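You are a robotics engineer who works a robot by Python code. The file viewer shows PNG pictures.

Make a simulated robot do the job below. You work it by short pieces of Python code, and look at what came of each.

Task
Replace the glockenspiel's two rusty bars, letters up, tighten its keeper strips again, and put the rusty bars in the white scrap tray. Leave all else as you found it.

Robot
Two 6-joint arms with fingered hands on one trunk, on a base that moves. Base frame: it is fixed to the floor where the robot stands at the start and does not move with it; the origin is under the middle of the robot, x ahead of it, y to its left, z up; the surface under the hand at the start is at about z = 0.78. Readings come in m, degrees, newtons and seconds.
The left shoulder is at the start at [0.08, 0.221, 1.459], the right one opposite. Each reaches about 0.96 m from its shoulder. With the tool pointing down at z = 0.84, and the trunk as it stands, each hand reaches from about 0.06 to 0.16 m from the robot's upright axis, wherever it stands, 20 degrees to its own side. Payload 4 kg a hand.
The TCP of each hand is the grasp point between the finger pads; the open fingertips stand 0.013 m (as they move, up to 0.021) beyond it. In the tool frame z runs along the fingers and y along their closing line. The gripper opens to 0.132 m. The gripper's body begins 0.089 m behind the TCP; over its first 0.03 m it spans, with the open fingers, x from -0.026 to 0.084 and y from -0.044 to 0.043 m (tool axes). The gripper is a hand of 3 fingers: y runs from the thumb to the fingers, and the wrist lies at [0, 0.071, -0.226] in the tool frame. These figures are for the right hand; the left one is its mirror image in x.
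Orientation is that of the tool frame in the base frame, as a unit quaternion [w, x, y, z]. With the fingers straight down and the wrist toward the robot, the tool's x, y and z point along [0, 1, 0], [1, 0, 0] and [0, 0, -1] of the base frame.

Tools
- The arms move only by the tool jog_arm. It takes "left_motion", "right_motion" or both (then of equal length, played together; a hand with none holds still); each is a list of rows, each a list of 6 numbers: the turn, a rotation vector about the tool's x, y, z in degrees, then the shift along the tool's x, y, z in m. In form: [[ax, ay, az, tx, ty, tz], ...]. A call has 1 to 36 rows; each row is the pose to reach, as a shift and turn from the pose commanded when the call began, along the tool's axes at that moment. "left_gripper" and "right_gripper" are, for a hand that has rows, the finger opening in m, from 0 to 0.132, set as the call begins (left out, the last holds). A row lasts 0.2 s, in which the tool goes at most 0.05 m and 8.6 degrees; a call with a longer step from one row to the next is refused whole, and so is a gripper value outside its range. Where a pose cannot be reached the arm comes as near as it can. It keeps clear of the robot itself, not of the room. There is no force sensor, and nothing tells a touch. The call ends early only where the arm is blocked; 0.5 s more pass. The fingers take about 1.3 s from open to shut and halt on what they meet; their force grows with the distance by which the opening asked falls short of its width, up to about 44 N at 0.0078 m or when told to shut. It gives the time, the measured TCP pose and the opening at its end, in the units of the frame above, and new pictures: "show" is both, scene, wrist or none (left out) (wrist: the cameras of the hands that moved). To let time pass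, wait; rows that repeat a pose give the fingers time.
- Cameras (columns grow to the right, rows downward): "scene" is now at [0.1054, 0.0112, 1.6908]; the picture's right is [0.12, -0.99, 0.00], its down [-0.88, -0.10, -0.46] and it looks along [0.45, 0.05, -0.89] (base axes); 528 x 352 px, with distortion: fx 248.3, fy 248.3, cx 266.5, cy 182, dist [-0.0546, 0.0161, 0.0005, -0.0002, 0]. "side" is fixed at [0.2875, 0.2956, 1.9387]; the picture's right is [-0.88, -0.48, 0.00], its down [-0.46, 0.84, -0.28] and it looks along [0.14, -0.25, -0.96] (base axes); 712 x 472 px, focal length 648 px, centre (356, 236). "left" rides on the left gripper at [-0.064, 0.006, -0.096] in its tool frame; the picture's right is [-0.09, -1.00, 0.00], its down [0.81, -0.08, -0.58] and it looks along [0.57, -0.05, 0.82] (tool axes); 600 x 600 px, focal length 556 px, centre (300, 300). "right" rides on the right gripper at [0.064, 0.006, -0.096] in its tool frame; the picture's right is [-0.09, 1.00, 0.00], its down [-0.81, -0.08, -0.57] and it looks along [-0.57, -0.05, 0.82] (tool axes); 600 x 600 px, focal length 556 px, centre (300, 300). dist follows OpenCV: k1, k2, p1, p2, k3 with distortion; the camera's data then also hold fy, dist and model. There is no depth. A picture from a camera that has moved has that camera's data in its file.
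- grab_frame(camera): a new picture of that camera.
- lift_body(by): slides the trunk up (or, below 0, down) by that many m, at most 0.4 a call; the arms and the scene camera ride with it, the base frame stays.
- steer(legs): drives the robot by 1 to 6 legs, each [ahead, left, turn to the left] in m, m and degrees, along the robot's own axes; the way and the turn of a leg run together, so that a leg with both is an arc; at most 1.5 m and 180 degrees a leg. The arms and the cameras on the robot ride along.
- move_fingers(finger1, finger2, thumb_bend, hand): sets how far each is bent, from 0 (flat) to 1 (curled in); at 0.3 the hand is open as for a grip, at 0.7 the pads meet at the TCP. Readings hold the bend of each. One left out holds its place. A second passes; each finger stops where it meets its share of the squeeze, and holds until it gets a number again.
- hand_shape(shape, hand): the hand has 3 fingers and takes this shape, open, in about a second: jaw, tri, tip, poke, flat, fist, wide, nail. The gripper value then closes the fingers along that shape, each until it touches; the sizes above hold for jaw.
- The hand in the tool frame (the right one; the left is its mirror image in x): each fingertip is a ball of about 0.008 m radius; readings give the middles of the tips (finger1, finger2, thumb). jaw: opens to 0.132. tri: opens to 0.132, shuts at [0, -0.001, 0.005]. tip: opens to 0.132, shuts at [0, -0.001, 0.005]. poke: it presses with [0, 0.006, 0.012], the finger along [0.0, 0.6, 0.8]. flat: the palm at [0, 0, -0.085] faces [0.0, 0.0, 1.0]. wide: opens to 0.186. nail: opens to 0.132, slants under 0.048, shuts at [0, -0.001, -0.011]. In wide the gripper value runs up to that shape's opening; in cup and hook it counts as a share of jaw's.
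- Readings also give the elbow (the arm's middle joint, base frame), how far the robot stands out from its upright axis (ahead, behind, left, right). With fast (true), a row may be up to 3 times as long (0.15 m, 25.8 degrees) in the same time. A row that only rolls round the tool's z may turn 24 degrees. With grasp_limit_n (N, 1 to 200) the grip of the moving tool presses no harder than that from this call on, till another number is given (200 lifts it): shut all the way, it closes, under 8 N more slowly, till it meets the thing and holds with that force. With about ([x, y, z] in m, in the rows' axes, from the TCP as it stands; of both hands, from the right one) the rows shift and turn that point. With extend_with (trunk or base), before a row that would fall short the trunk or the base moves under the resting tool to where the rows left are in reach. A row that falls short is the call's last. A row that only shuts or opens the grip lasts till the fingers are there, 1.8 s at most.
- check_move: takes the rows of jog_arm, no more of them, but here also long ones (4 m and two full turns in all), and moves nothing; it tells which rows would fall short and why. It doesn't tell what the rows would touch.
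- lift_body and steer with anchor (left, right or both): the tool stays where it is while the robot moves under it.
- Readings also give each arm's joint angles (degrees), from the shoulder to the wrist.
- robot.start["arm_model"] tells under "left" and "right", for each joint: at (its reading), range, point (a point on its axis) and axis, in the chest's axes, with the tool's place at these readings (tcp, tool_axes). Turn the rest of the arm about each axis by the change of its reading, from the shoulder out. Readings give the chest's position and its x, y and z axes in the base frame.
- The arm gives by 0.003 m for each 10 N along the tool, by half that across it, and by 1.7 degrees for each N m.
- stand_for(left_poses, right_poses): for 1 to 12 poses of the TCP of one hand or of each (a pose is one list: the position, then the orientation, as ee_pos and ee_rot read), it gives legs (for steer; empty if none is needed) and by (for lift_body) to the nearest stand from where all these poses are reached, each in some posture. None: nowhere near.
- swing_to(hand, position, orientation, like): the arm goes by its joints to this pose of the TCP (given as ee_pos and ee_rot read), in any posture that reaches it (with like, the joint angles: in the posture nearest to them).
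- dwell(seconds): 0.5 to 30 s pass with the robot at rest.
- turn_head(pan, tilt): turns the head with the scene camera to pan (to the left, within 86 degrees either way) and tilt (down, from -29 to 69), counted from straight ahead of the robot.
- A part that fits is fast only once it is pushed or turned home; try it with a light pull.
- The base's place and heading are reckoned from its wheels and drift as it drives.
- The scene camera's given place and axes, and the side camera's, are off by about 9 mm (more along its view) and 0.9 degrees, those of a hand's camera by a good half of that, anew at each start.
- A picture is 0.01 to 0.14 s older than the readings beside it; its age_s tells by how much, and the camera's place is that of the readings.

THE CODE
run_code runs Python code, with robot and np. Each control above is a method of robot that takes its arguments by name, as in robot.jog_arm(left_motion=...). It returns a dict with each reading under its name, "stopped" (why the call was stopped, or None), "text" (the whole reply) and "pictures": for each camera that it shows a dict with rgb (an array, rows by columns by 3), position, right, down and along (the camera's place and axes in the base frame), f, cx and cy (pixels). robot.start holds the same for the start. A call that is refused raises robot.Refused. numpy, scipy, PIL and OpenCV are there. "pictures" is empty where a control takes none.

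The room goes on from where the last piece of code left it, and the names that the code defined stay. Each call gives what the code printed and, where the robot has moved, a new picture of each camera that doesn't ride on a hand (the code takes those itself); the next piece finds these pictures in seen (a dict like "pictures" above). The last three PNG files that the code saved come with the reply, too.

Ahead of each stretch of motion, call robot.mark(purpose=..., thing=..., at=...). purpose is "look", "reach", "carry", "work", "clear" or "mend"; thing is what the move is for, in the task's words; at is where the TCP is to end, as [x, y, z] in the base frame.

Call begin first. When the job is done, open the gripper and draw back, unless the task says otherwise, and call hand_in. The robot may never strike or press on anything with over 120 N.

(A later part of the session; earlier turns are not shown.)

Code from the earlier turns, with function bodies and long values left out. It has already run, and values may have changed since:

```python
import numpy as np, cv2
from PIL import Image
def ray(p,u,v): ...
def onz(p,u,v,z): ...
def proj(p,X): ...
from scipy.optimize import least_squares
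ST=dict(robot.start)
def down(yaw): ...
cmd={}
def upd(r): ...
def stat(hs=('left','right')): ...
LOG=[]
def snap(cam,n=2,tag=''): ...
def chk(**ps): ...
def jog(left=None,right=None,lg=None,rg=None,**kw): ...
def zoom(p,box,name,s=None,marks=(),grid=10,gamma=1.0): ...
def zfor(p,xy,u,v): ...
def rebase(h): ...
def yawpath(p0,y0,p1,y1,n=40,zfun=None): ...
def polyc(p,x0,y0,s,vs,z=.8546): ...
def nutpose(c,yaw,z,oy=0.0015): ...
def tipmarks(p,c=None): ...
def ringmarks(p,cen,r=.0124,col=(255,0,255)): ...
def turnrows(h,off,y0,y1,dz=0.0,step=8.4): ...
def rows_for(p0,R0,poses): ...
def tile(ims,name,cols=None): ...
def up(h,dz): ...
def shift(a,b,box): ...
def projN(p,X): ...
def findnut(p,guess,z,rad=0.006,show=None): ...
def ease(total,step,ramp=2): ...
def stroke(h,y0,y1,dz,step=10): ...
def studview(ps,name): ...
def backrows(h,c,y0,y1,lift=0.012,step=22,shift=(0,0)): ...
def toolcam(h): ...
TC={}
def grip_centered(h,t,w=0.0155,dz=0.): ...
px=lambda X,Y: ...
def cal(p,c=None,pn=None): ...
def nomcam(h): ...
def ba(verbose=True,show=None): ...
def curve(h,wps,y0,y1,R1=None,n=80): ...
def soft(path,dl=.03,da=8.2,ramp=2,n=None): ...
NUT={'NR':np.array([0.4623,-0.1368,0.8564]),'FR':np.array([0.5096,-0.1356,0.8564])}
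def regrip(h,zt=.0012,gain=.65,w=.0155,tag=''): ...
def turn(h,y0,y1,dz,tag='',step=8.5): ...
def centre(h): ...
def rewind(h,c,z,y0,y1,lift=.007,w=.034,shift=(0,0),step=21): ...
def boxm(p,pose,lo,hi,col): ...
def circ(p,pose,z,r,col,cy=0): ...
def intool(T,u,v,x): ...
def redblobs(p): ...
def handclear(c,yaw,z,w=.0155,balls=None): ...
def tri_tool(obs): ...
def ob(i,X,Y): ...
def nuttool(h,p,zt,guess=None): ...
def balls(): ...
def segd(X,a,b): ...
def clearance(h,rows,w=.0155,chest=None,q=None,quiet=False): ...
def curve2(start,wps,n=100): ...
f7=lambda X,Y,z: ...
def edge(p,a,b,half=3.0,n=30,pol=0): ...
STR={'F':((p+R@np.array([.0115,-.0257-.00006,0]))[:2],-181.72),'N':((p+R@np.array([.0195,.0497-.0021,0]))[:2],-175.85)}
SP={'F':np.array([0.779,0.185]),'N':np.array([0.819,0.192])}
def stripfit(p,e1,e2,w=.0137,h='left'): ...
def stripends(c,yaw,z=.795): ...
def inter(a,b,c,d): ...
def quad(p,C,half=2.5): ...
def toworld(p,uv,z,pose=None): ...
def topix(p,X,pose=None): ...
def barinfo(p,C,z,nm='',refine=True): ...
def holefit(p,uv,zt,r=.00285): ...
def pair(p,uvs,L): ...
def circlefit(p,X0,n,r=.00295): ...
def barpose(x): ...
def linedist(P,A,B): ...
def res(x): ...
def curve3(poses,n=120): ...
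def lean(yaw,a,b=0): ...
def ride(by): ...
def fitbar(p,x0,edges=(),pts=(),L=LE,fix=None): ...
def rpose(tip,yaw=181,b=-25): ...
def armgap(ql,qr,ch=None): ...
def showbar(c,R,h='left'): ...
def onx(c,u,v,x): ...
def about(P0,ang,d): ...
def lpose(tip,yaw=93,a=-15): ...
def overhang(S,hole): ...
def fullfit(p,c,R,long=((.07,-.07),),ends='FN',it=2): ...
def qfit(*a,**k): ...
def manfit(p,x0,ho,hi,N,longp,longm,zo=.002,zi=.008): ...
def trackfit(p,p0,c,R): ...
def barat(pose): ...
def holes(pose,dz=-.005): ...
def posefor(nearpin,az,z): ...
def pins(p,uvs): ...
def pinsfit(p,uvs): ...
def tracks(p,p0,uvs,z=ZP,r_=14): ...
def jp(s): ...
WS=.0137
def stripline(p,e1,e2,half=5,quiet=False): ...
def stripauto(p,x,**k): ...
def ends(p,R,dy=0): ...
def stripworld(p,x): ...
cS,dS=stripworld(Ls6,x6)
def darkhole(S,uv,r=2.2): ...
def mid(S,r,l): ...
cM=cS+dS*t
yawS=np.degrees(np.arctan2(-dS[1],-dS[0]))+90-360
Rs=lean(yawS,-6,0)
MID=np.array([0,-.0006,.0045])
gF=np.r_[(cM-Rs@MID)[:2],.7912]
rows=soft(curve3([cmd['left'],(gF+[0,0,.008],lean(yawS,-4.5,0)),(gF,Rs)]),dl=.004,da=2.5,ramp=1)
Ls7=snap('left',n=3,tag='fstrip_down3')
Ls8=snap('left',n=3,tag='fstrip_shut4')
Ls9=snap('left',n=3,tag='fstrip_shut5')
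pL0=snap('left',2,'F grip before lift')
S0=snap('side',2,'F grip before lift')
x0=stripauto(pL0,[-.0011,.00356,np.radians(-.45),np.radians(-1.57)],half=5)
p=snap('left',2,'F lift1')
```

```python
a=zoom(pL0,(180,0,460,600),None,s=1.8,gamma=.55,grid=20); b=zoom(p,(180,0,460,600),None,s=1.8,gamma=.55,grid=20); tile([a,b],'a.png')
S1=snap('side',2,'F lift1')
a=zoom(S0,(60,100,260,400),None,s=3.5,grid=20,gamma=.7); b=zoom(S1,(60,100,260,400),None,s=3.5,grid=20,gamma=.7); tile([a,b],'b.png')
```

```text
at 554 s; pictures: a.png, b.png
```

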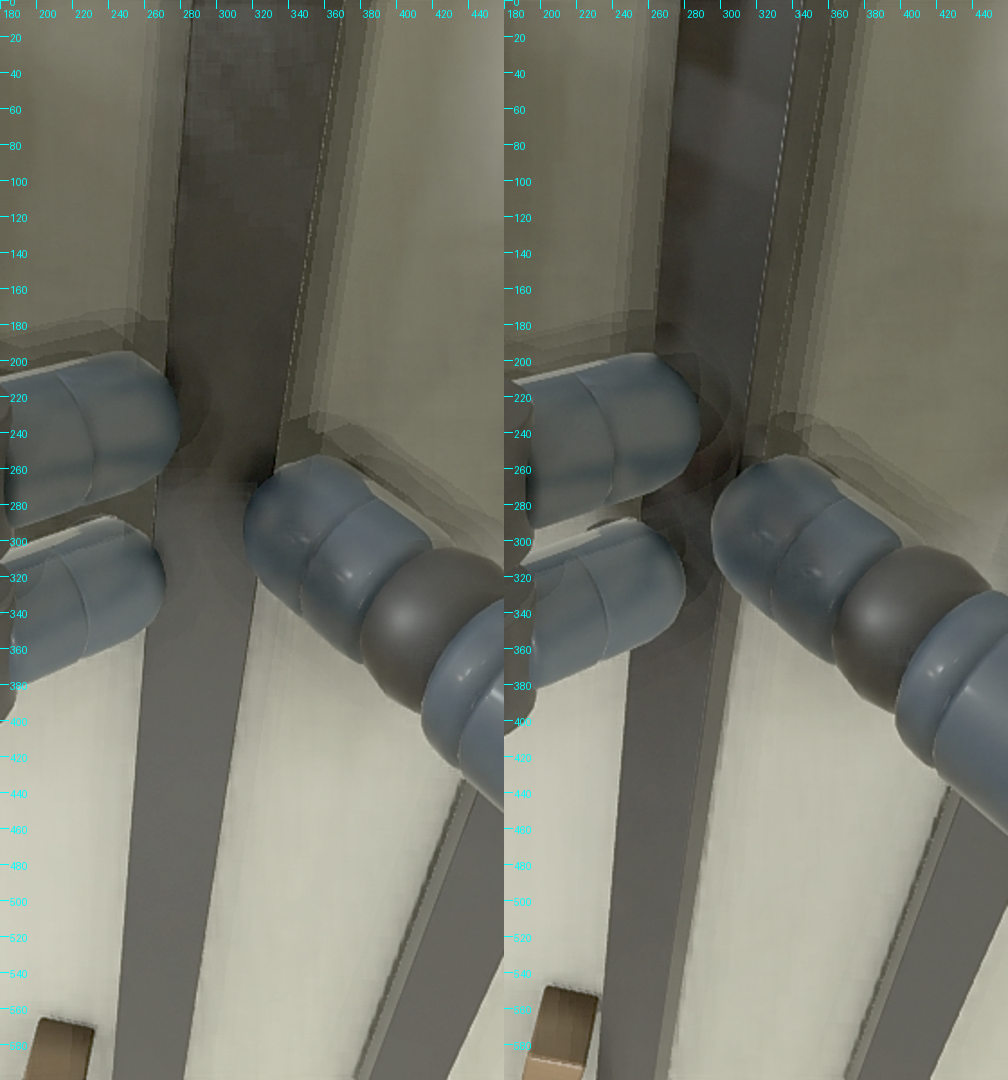

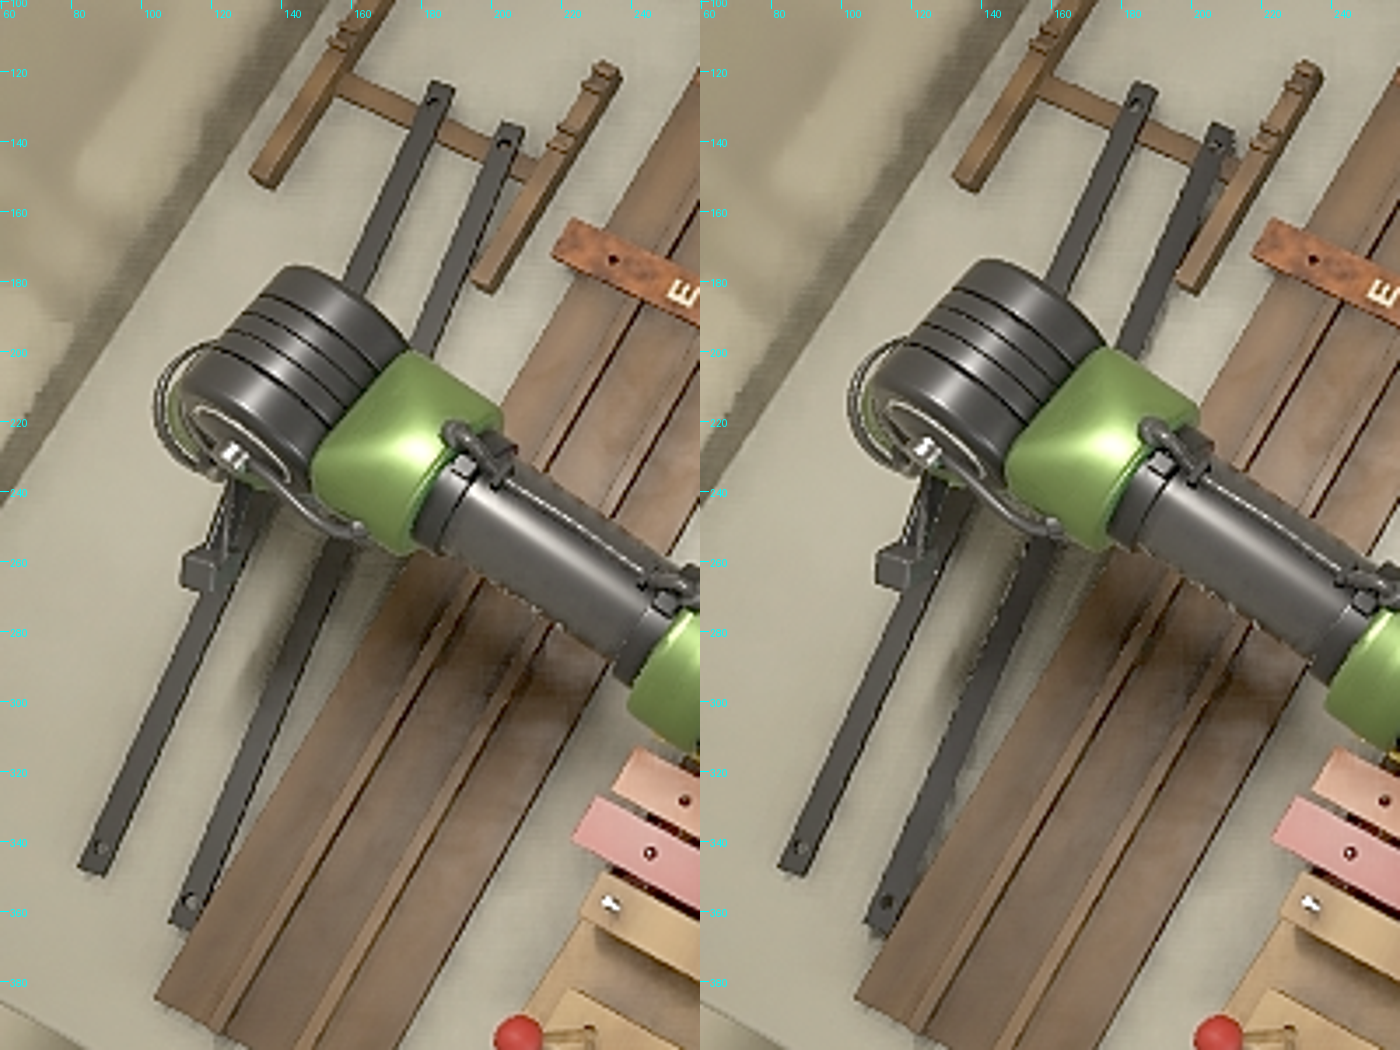

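```python
c=TC['left']
E=[edge(p,a,b,half=5,n=60) for a,b in(((277,10),(232,590)),((343,10),(266,590)))]
E=[edge(p,e[0],e[1],half=2,n=60) for e in E]; print([(np.round(e[0],1),np.round(e[1],1),round(e[2],2)) for e in E])
def sil(x,roll):
    out=[]
    cs=[(s*WS/2,t*.0025) for s in(1,-1) for t in(1,-1)]
    L=[]
    for a,b in cs:
        y=a*np.cos(roll)-b*np.sin(roll); z=a*np.sin(roll)+b*np.cos(roll)
        A,B=[proj(c,np.array([t,x[0]+x[2]*t+y,x[1]+x[3]*t+z])) for t in(-.03,.05)]
        L.append([A[0]+(B[0]-A[0])*(v-A[1])/(B[1]-A[1]) for v in(10,590)])
    L=np.array(L); return L.min(0),L.max(0)
for roll in(-60,-45,-30,-15,0,6,15,30,45,60):
    s=least_squares(lambda x:np.r_[sil(x,np.radians(roll))[0]-[E[0][0][0],E[0][1][0]],sil(x,np.radians(roll))[1]-[E[1][0][0],E[1][1][0]]],[0,.01,0,0],x_scale=[.001,.001,.01,.01])
    print(roll,np.round(s.x[:2]*1e3,1),np.round(np.degrees(s.x[2:]),2))
print(ST['left_bend'])
for i in(149,150,151,253,254,256,257,262,263,264):
    print(i,LOG[i]['tag'],np.round(LOG[i]['tips']*1e3,1).tolist(),np.round(LOG[i]['cmd'][0],4),np.round(LOG[i]['tcp'][0],4))
ims=[zoom(LOG[i],(180,130,440,400),None,s=1.6,gamma=.55,grid=0) for i in(149,151,256,257,264,267)]; tile(ims,'a.png',3)
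```

```text
[(array([276.9,  10. ]), array([231.4, 590. ]), 0.19), (array([344.2,  10.2]), array([264.9, 589.9]), 0.6)]
-60 [2.1 1.3] [ 0.31 -2.27]
-45 [ 1.5 21.4] [ 0.31 -2.27]
-30 [ 1.2 33.2] [ 0.31 -2.27]
-15 [ 1.2 35.9] [ 0.31 -2.27]
0 [ 1.4 30.3] [ 0.31 -2.27]
6 [ 1.2 30.8] [ 0.31 -2.27]
15 [ 1.1 35.1] [ 0.31 -2.27]
30 [ 1.2 34.8] [ 0.31 -2.27]
45 [ 1.7 25.3] [ 0.31 -2.27]
60 [2.4 7.3] [ 0.31 -2.27]
[0.69, 0.69, 0.68]
149 SFa [[-11.7, 20.9, 5.8], [11.5, 22.1, 5.3], [-0.1, -21.8, 3.6]] [0.5203 0.0776 0.8455] [0.5175 0.0782 0.8459]
150 SFb [[-11.6, 12.0, 4.3], [12.6, 12.3, 4.0], [0.4, -13.1, 1.1]] [0.5203 0.0776 0.8455] [0.5187 0.0791 0.8448]
151 SFc [[-11.6, 12.0, 4.3], [12.6, 12.3, 4.0], [0.4, -13.1, 1.1]] [0.5203 0.0776 0.8755] [0.518  0.0788 0.8729]
253 fstrip_down [[-10.9, 21.4, 4.8], [12.3, 21.2, 4.7], [0.7, -22.6, 3.7]] [0.7786 0.1861 0.7938] [0.7772 0.1873 0.794 ]
254 fstrip_shut [[-12.2, 12.8, 4.8], [11.7, 13.8, 5.8], [0.1, -13.7, 2.7]] [0.7786 0.1861 0.7938] [0.7771 0.187  0.7935]
256 fstrip_shut3 [[-12.7, 12.4, 5.2], [13.0, 13.0, 4.1], [0.0, -12.4, 3.1]] [0.7786 0.1861 0.7918] [0.777  0.1866 0.7935]
257 fstrip_up [[-11.7, 9.5, 4.9], [11.8, 8.9, 4.6], [0.1, -8.1, 1.7]] [0.7786 0.1861 0.8148] [0.7768 0.1866 0.8147]
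262 fstrip_down3 [[-12.8, 19.1, 4.5], [11.9, 19.1, 5.5], [-0.7, -19.0, 4.1]] [0.7655 0.1843 0.7912] [0.7648 0.1861 0.7962]
263 fstrip_shut4 [[-12.1, 13.4, 3.9], [12.3, 12.2, 4.3], [0.8, -14.0, 3.4]] [0.7655 0.1843 0.7912] [0.7655 0.1837 0.7952]
264 fstrip_shut5 [[-12.8, 12.1, 4.1], [11.7, 12.3, 4.0], [0.8, -14.0, 3.4]] [0.7655 0.1843 0.7912] [0.7656 0.184  0.7941]
at 554 s; pictures: a.png
```

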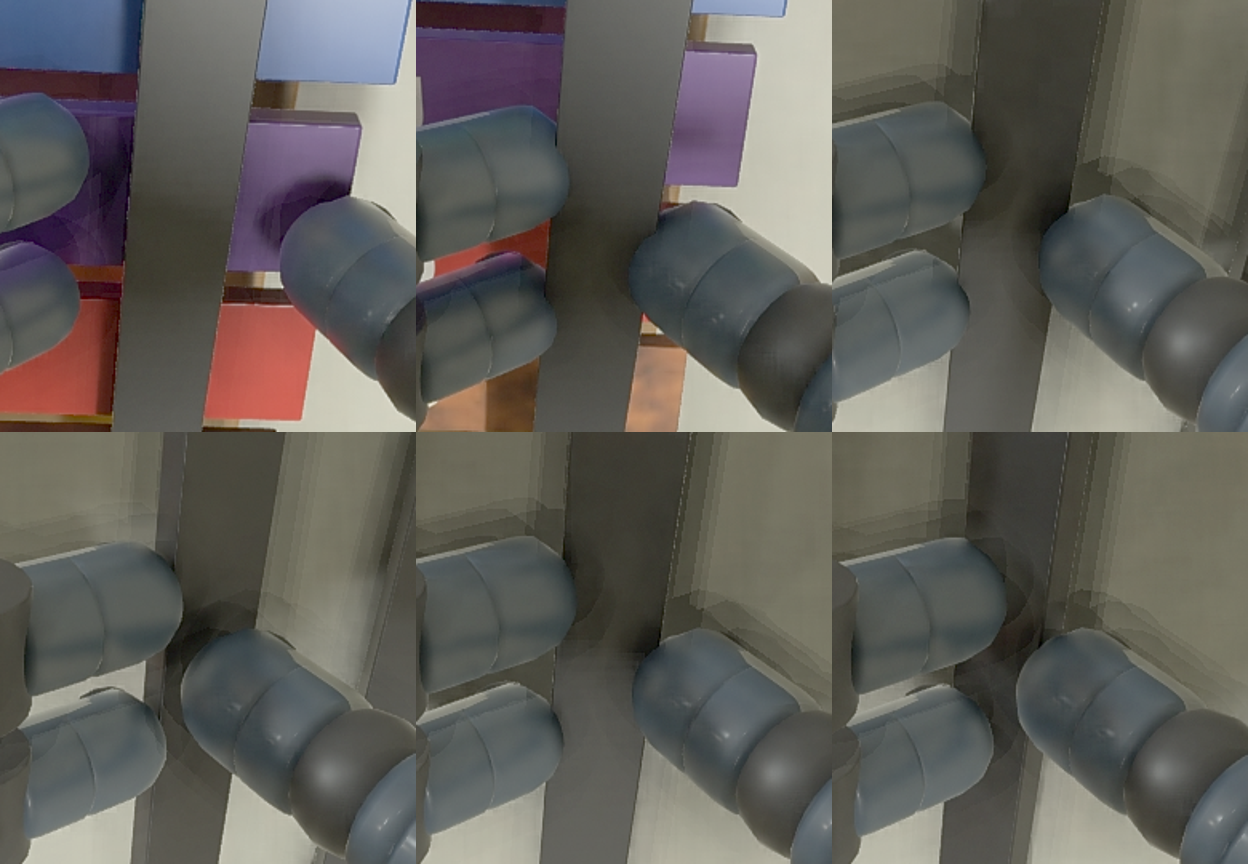

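```python
for i in(149,150,151,162,163,164,253,254,256,262):
    q=LOG[i]
    if q['cam']!='left': continue
    try:
        print(i,q['tag'],np.round(q['tips'][:,1:]*1e3,1).tolist(),np.round(q['cmd'][0][2],4),end=' ')
        stripauto(q,[-.0005,.001 if i<200 else .004,0,0 if i<200 else -.027],half=10)
    except Exception as e: print(e)
s=cal(S0)
im=zoom(S0,(120,70,260,200),'a.png',s=8,grid=10,gamma=.7)
zoom(pL0,(150,480,450,600),'b.png',s=4,grid=20,gamma=.6)
```

```text
149 SFa [[20.9, 5.8], [22.1, 5.3], [-21.8, 3.6]] 0.8455 y 0.31 z 1.19 yaw 0.17 pitch -1.73 [([279.8, 9.7], [234.2, 589.7], 0.57), ([365.4, 9.1], [276.0, 589.7], 0.19)]
150 SFb [[12.0, 4.3], [12.3, 4.0], [-13.1, 1.1]] 0.8455 y -0.14 z -1.80 yaw 0.24 pitch -0.85 [([282.8, 9.9], [235.1, 589.8], 0.62), ([371.6, 10.1], [277.5, 589.9], 0.17)]
151 SFc [[12.0, 4.3], [12.3, 4.0], [-13.1, 1.1]] 0.8755 y -0.50 z -1.16 yaw -0.05 pitch -0.25 [([283.4, 10.0], [238.1, 590.0], 0.33), ([372.1, 10.2], [279.5, 590.2], 0.15)]
162 nstrip_open [[20.9, 5.3], [21.3, 5.4], [-21.2, 4.5]] 0.8455 y -0.47 z 0.79 yaw -0.28 pitch -1.52 [([282.0, 9.9], [239.4, 590.1], 0.65), ([367.9, 9.5], [281.1, 590.5], 0.24)]
163 nstrip_shut [[13.1, 4.2], [12.3, 4.5], [-12.2, 2.4]] 0.8455 y 0.21 z -1.12 yaw -0.52 pitch -0.45 [([276.0, 9.4], [238.9, 590.1], 0.48), ([364.6, 9.0], [280.4, 590.4], 0.22)]
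253 fstrip_down [[21.4, 4.8], [21.2, 4.7], [-22.6, 3.7]] 0.7938 y -1.48 z 4.11 yaw 0.43 pitch -1.54 [([292.3, 10.7], [238.0, 590.0], 0.18), ([375.4, 11.2], [278.4, 590.0], 0.14)]
254 fstrip_shut [[12.8, 4.8], [13.8, 5.8], [-13.7, 2.7]] 0.7938 y -0.33 z 3.42 yaw 0.71 pitch -1.51 [([287.0, 10.2], [232.8, 589.6], 0.19), ([370.7, 10.5], [273.6, 589.3], 0.18)]
256 fstrip_shut3 [[12.4, 5.2], [13.0, 4.1], [-12.4, 3.1]] 0.7918 y 0.06 z 3.30 yaw 0.78 pitch -1.56 [([284.9, 10.1], [231.2, 589.5], 0.17), ([368.8, 10.2], [272.2, 589.1], 0.14)]
262 fstrip_down3 [[19.1, 4.5], [19.1, 5.5], [-19.0, 4.1]] 0.7912 y 1.35 z -0.42 yaw 0.58 pitch 3.94 [([274.8, 9.3], [229.1, 589.3], 0.23), ([366.7, 9.9], [266.7, 588.2], 0.96)]
at 554 s; pictures: a.png, b.png
```

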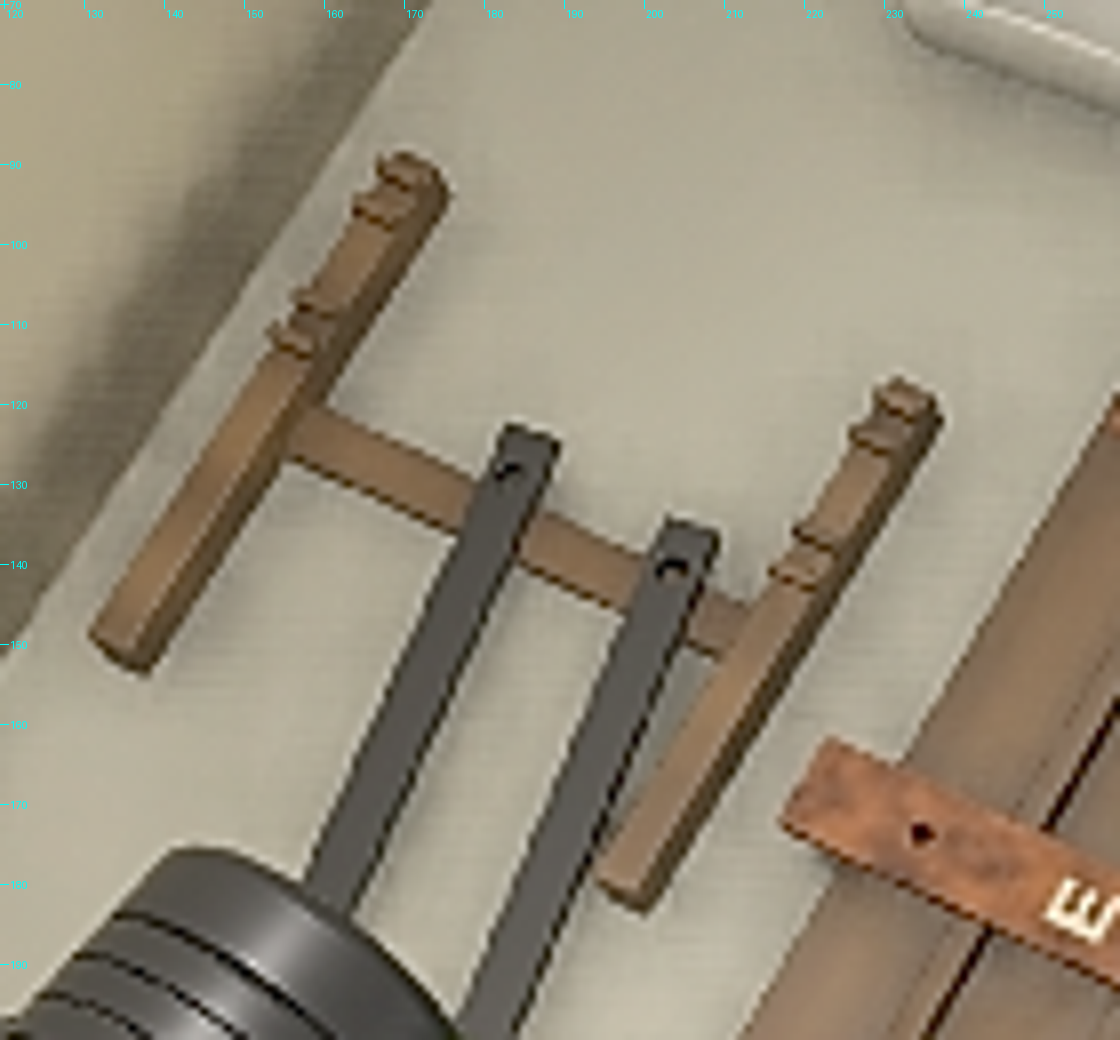

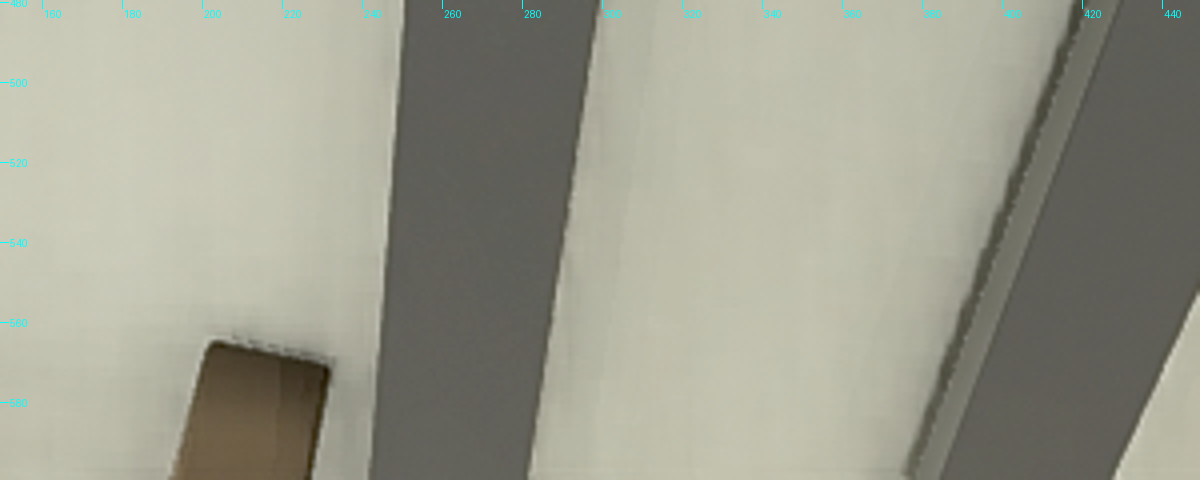

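```python
robot.mark(purpose='mend',thing='far keeper strip',at=[0.7655,0.1843,0.825])
P0=cmd['left'][0].copy(); R0_=cmd['left'][1]
jog(left=[(P0+[0,0,-.002],R0_),(P0+[0,0,-.004],R0_)])
Rl=down(-169.23)
rows=[(P0+[0,0,-.004],R0_)]*3+[(P0+[0,0,.002],lean(-169.23,-4)),(P0+[0,0,.012],lean(-169.23,-2)),(P0+[0,0,.022],Rl)]
jog(left=rows,lg=.028)
r=upd(robot.hand_shape(shape='nail',hand='left')); print(r['text'])
p=snap('left',2,'nail open'); Image.fromarray(p['rgb']).save('a.png')
```

```text
time: 558.6
left_ee_pos: [0.7644, 0.1843, 0.8257]
left_ee_rot: [-0.001, 0.771, -0.637, 0.001]
left_grip_width: 0.1313
left_shape: nail
left_bend: [0.31, 0.31, 0.3]
left_fingertips: [[-0.0119, 0.072, 0.0065], [0.0114, 0.0728, 0.0057], [0.0, -0.0742, 0.0049]]
left_joint angles: [-4.6, 40.8, 0.0, 64.8, -10.8, -66.7, -163.8]
left_elbow: [0.3523, 0.1994, 0.9964]
right_ee_pos: [0.4961, -0.2254, 0.8852]
right_ee_rot: [-0.003, -0.574, 0.819, 0.001]
right_grip_width: 0.1402
right_shape: wide
right_bend: [0.24, 0.24, 0.26]
right_fingertips: [[0.0116, 0.0804, 0.0024], [-0.0119, 0.0808, 0.002], [0.0003, -0.0819, 0.0003]]
right_joint angles: [-3.5, 7.4, 0.0, 129.3, -15.1, -98.8, -164.1]
right_elbow: [0.1649, -0.2152, 0.8923]
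trunk travel left (down, up): [-0.509, 0.331]
robot x, y, heading: [0.0001, -0.0014, -0.0]
stands out: [0.85, 0.29, 0.298, 0.309]
chest position: [0.005, -0.0002, 1.2569]
chest axes: [[1.0, 0.0, -0.003], [0.0, 1.0, 0.0001], [0.003, -0.0001, 1.0]]
head pan, tilt: [6.6, 62.7]
at 559 s; pictures: scene, side, a.png
```

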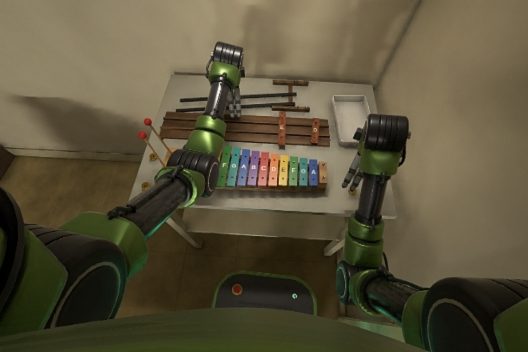

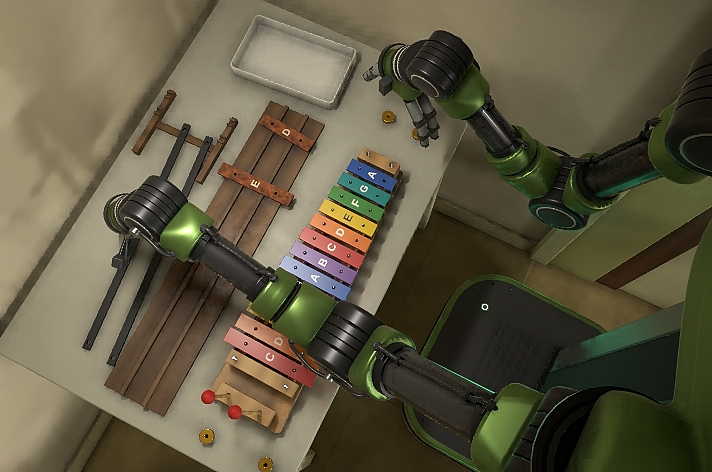

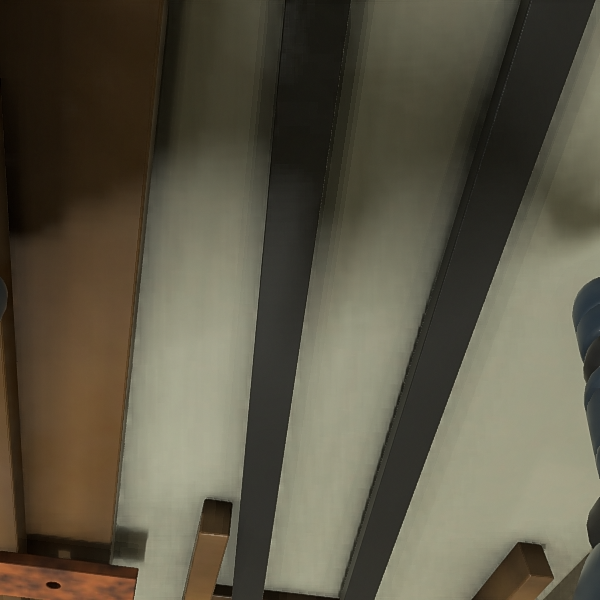

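```python
x=stripauto(p,[-.001,.037,0,-.015],half=8)
cw,dw=stripworld(p,x); print(cw,dw,np.degrees(np.arctan2(dw[1],dw[0])))
S2=snap('side',2,'F flat again')
a=zoom(S2,(185,120,225,160),None,s=14,grid=5,gamma=.7); b=zoom(S2,(92,335,132,375),None,s=14,grid=5,gamma=.7)
c_=zoom(S2,(165,110,205,150),None,s=14,grid=5,gamma=.7); d=zoom(S2,(68,320,108,360),None,s=14,grid=5,gamma=.7);tile([a,b,c_,d],'a.png',2)
print(SP, STR)
```

```text
y 0.35 z 33.23 yaw 0.63 pitch -1.11 [([283.7, 9.7], [232.0, 589.4], 0.19), ([348.8, 9.7], [263.4, 589.1], 0.16)]
[0.7651 0.1843 0.792 ] [ 0.1761 -0.9842  0.0194] -79.85630581028957
{'F': array([0.779, 0.185]), 'N': array([0.819, 0.183])} {'F': (array([0.5203, 0.0776]), -181.72), 'N': (array([0.4463, 0.0777]), -175.85)}
at 559 s; pictures: a.png
```

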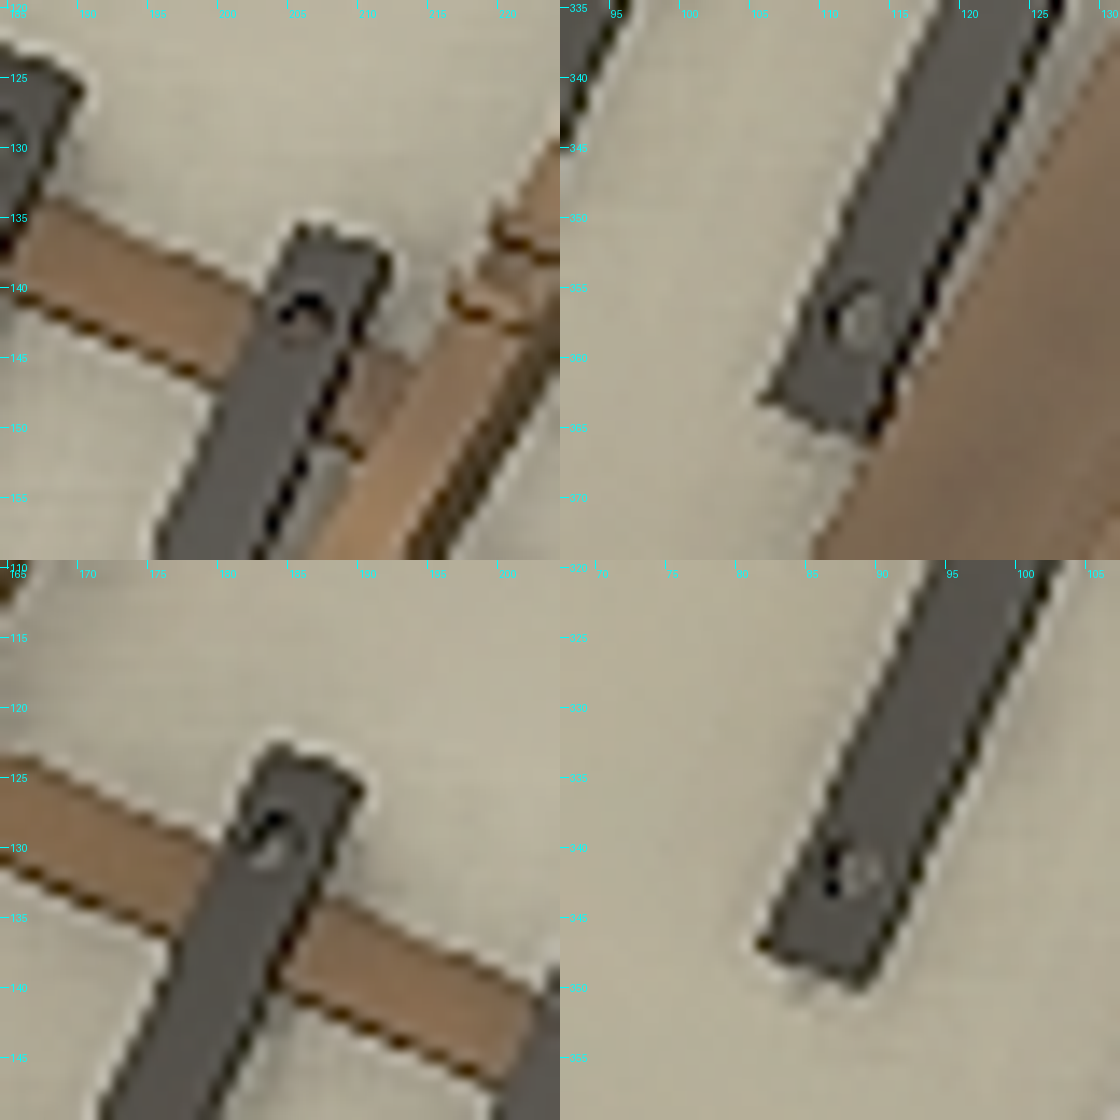

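```python
s=cal(S2)
def holes(s,r,l,zr=.794,zl=.785):
    A,B=onz(s,*r,zr),onz(s,*l,zl); d=A-B; return (A+B)/2+[.002,-.0016,0],np.linalg.norm(d),np.degrees(np.arctan2(d[1],d[0]))
print(holes(s,(205.3,142.3),(112.4,357.0))); print(holes(s,(183.6,129.5),(88.2,341.8)))
print({k:v for k,v in NUT.items()}, np.linalg.norm(np.array(NUT['FR'][:2])-NUT['FL'][:2]), np.linalg.norm(np.array(NUT['NR'][:2])-NUT['NL'][:2]))
yw=-169.8; gF=np.array([0.7652,0.1838,0.8])
robot.mark(purpose='reach',thing='far keeper strip',at=[0.7652,0.1838,0.785])
P0=cmd['left'][0].copy()
rows=[(P0+(np.r_[gF[:2],.806]-P0)*t,down(-169.23+(yw+169.23)*t)) for t in(0,0,.1,.3,.55,.8,1)]
jog(left=rows,lg=.025)
p=snap('left',2,'nail hover'); stat(['left']); print(np.round(p['tips']*1e3,1).tolist())
x=stripauto(p,[0,.014,0,-.02],half=8)
Image.fromarray(p['rgb']).save('b.png'); zoom(p,(150,150,450,450),'a.png',gamma=.55,grid=20)
```

```text
(array([0.7661, 0.185 , 0.7895]), np.float64(0.4293632945966336), np.float64(-79.7229338083647))
(array([0.8183, 0.1832, 0.7895]), np.float64(0.43047532312662057), np.float64(-79.93905856908381))
{'NR': array([ 0.4623, -0.1368,  0.8564]), 'FR': array([ 0.5096, -0.1356,  0.8564]), 'NL': array([0.4301, 0.2929, 0.8563]), 'FL': array([0.5264, 0.2948, 0.8564])} 0.4307277562451717 0.4309024103346649
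left p [0.7641 0.1843 0.8061] yaw -169.7 z [ 0. -0. -1.] w 0.0247 bend [0.68, 0.68, 0.48] q [-4.5, 40.3, 0.0, 62.4, -10.7, -63.9, -163.8]
    meas-cmd mm [-1.1  0.5  0.1] deg [0.  0.  0.1]
t 562.1 chest [0.0051, -0.0002, 1.2569] base [0.0001, -0.0014, -0.0]
[[-12.9, 19.4, -10.7], [12.4, 20.4, -11.4], [-0.2, -22.2, -11.6]]
y 0.17 z 14.32 yaw 0.12 pitch -1.10 [([281.3, 10.0], [235.5, 589.9], 0.18), ([357.3, 9.9], [272.0, 589.8], 0.15)]
at 562 s; pictures: scene, side, b.png, a.png
```

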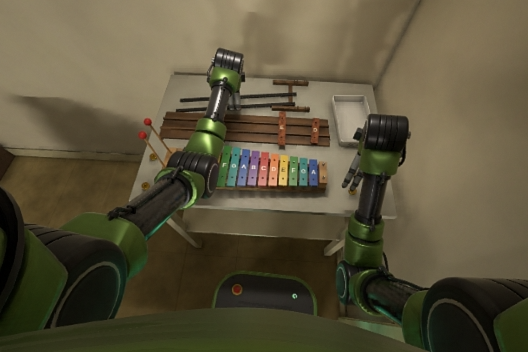

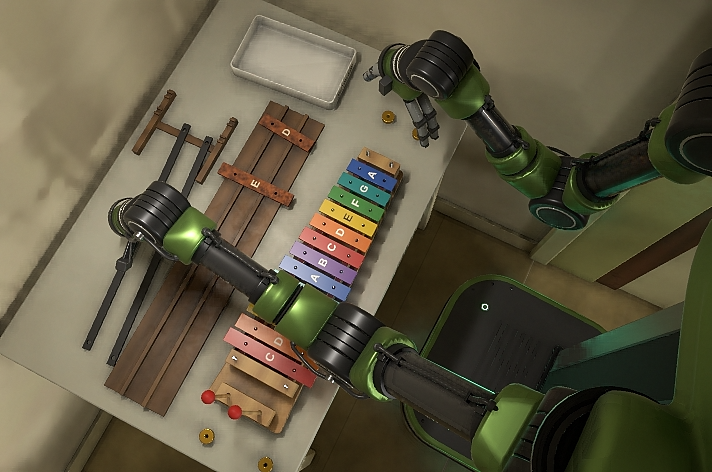

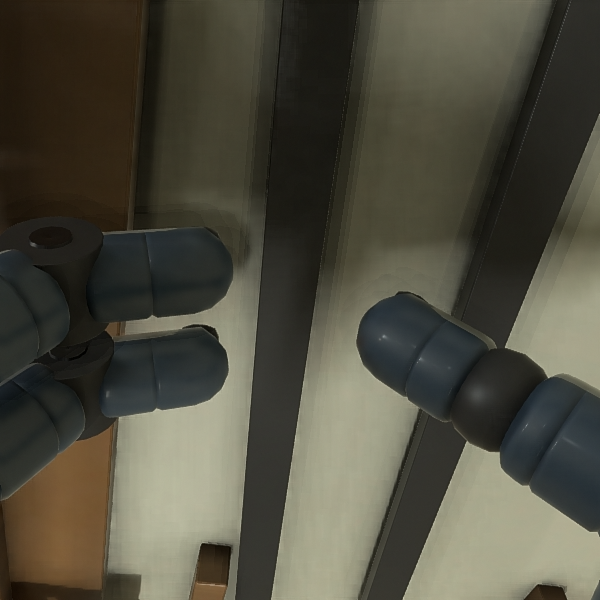

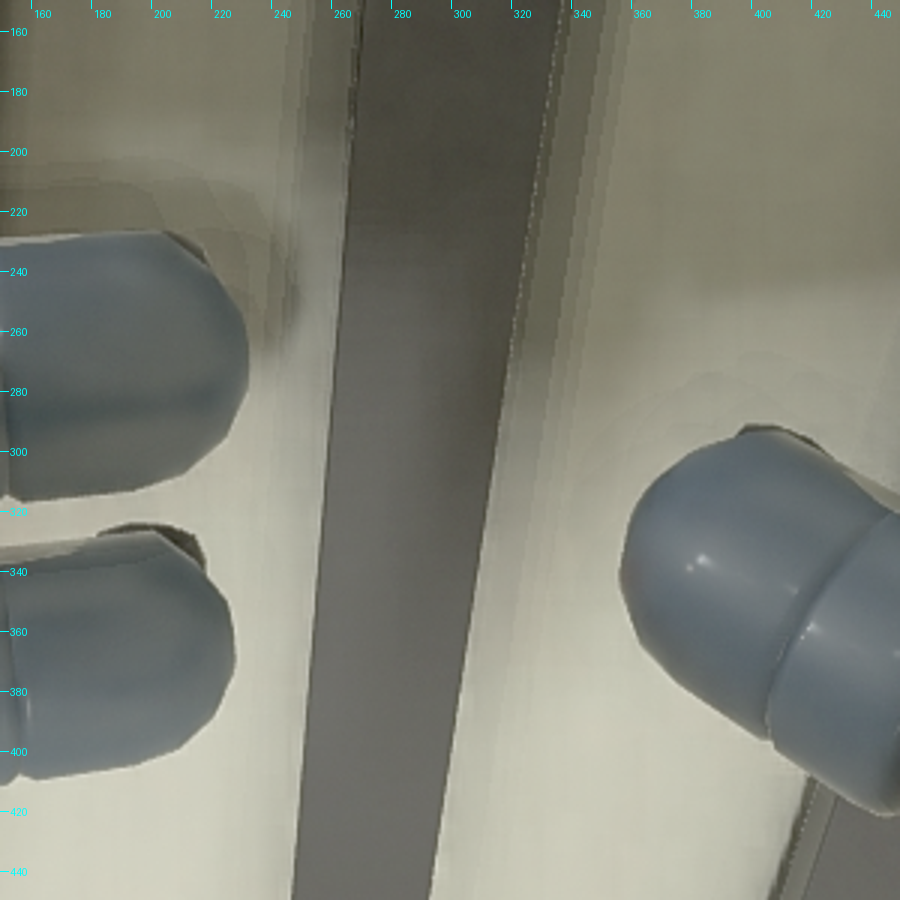

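```python
g=np.array([0.7654,0.1845]); Rg=down(-169.7)
jog(left=[(np.r_[g,z],Rg) for z in(.799,.791,.785,.782,.7805)])
p=snap('left',2,'nail down'); stat(['left']); print(np.round(p['tips']*1e3,1).tolist())
x=stripauto(p,[0,-.010,0,-.02],half=8)
zoom(p,(150,150,450,450),'a.png',gamma=.55,grid=20)
```

```text
left p [0.7647 0.1845 0.7804] yaw -169.7 z [ 0. -0. -1.] w 0.0247 bend [0.68, 0.68, 0.48] q [-4.5, 39.9, 0.0, 58.8, -11.1, -60.0, -163.0]
    meas-cmd mm [-0.7  0.  -0.1] deg [0. 0. 0.]
t 563.4 chest [0.005, -0.0002, 1.2569] base [0.0001, -0.0014, -0.0]
[[-12.9, 19.4, -10.7], [12.4, 20.4, -11.4], [-0.2, -22.2, -11.6]]
y 0.04 z -10.86 yaw 0.13 pitch -1.05 [([280.1, 10.0], [234.8, 589.9], 0.16), ([377.8, 10.2], [281.7, 589.9], 0.17)]
at 563 s; pictures: scene, side, a.png
```

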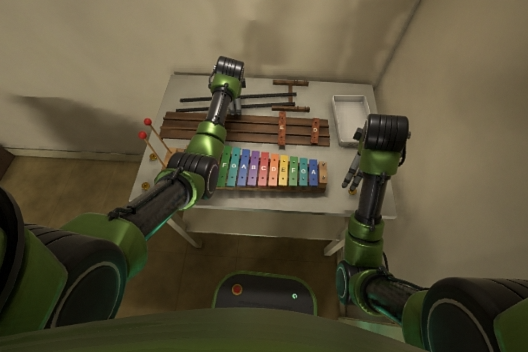

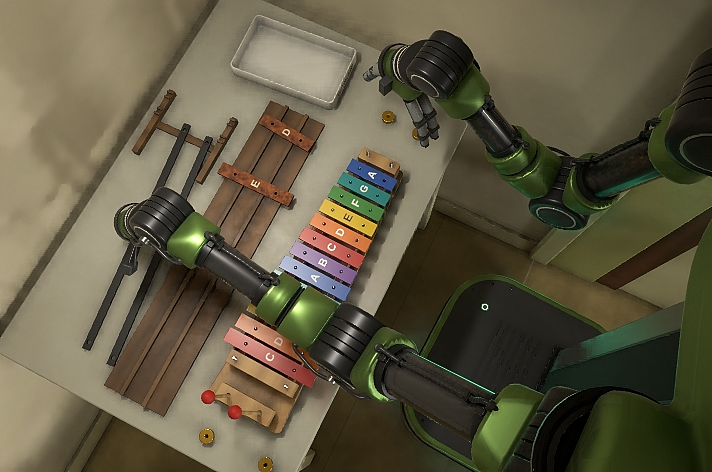

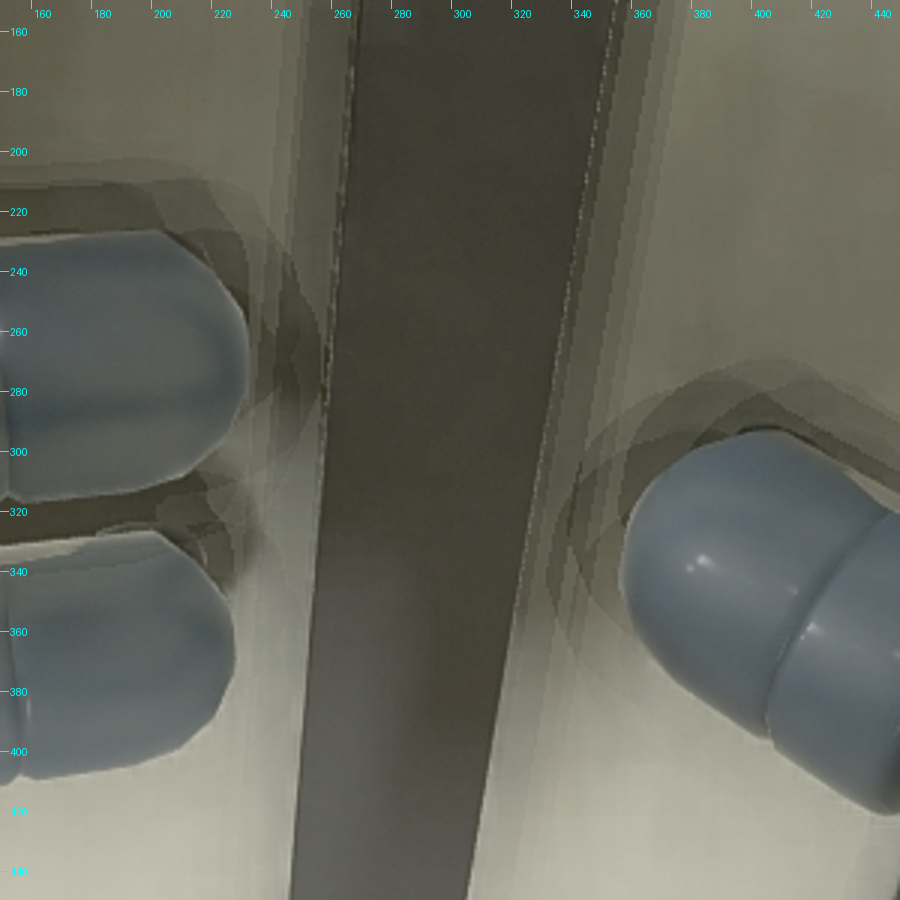

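```python
jog(left=[(np.r_[g,z],Rg) for z in(.779,.778)])
p=snap('left',2,'nail down2'); stat(['left']); print(np.round(p['tips']*1e3,1).tolist())
x=stripauto(p,[0,-.012,0,-.02],half=8)
zoom(p,(150,150,450,450),'a.png',gamma=.55,grid=20)
```

```text
left p [0.7649 0.1845 0.78  ] yaw -169.7 z [ 0. -0. -1.] w 0.0247 bend [0.68, 0.68, 0.48] q [-4.5, 40.0, 0.0, 58.5, -11.1, -59.8, -162.9]
    meas-cmd mm [-0.5  0.   2. ] deg [0. 0. 0.]
t 563.9 chest [0.0047, -0.0003, 1.257] base [0.0001, -0.0014, -0.0]
[[-12.9, 19.4, -10.7], [12.4, 20.4, -11.4], [-0.2, -22.2, -11.6]]
y 0.30 z -11.07 yaw 0.14 pitch -1.13 [([278.3, 9.9], [233.9, 589.9], 0.19), ([376.3, 9.7], [281.0, 589.6], 0.19)]
at 564 s; pictures: scene, side, a.png
```

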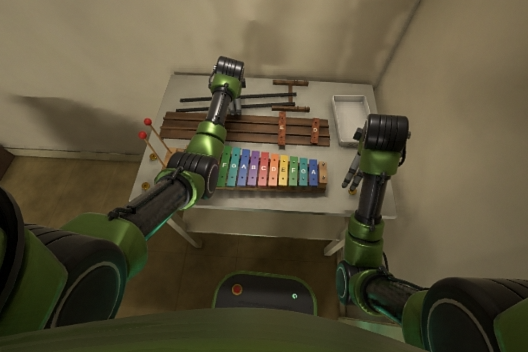

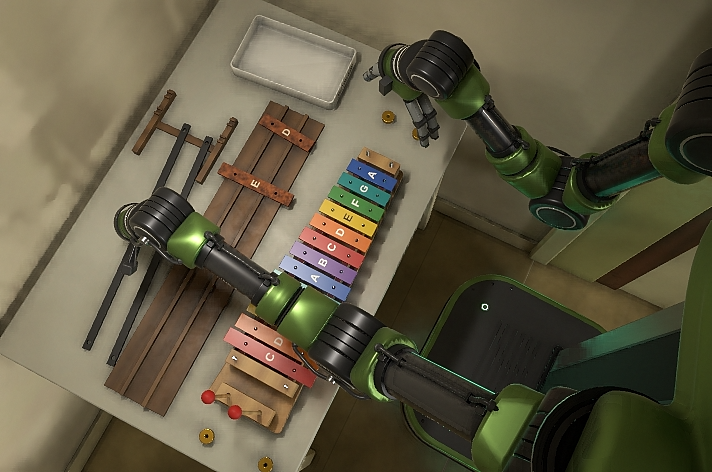

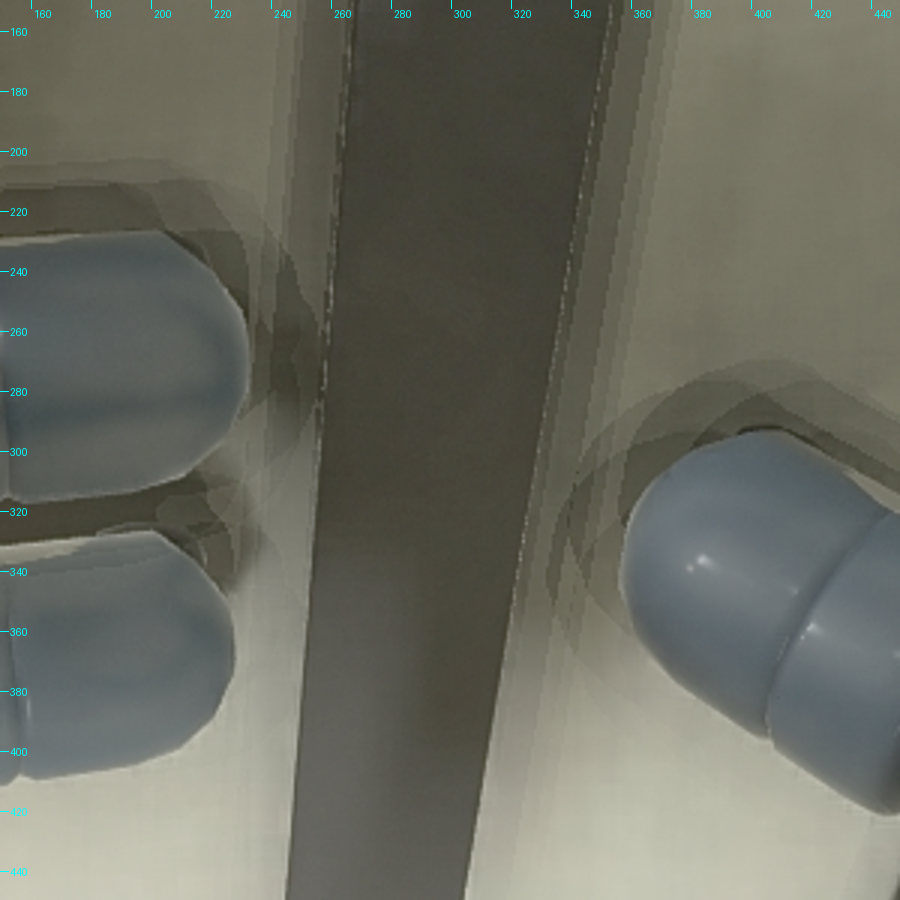

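```python
c=TC['left']
def onx(uv,x):
    o,d=ray(c,*uv); return (o+d*(x-o[0])/d[0])*1e3
ph=[q for q in LOG if q['tag']=='nail hover'][0]
for t in ph['tips']: print(np.round(proj(c,t),1))
a=zoom(ph,(0,190,260,450),None,s=4,gamma=.45,grid=20,marks=[proj(c,t) for t in ph['tips']]); a.save('a.png')
a=zoom(ph,(160,310,250,360),None,s=10,gamma=.6,grid=10); b=zoom(ph,(160,210,250,260),None,s=10,gamma=.6,grid=10); d=zoom(ph,(360,275,450,325),None,s=10,gamma=.6,grid=10); tile([a,b,d],'b.png',1)
```

```text
[191.  259.5]
[186.5 366. ]
[402.8 335.5]
at 564 s; pictures: a.png, b.png
```

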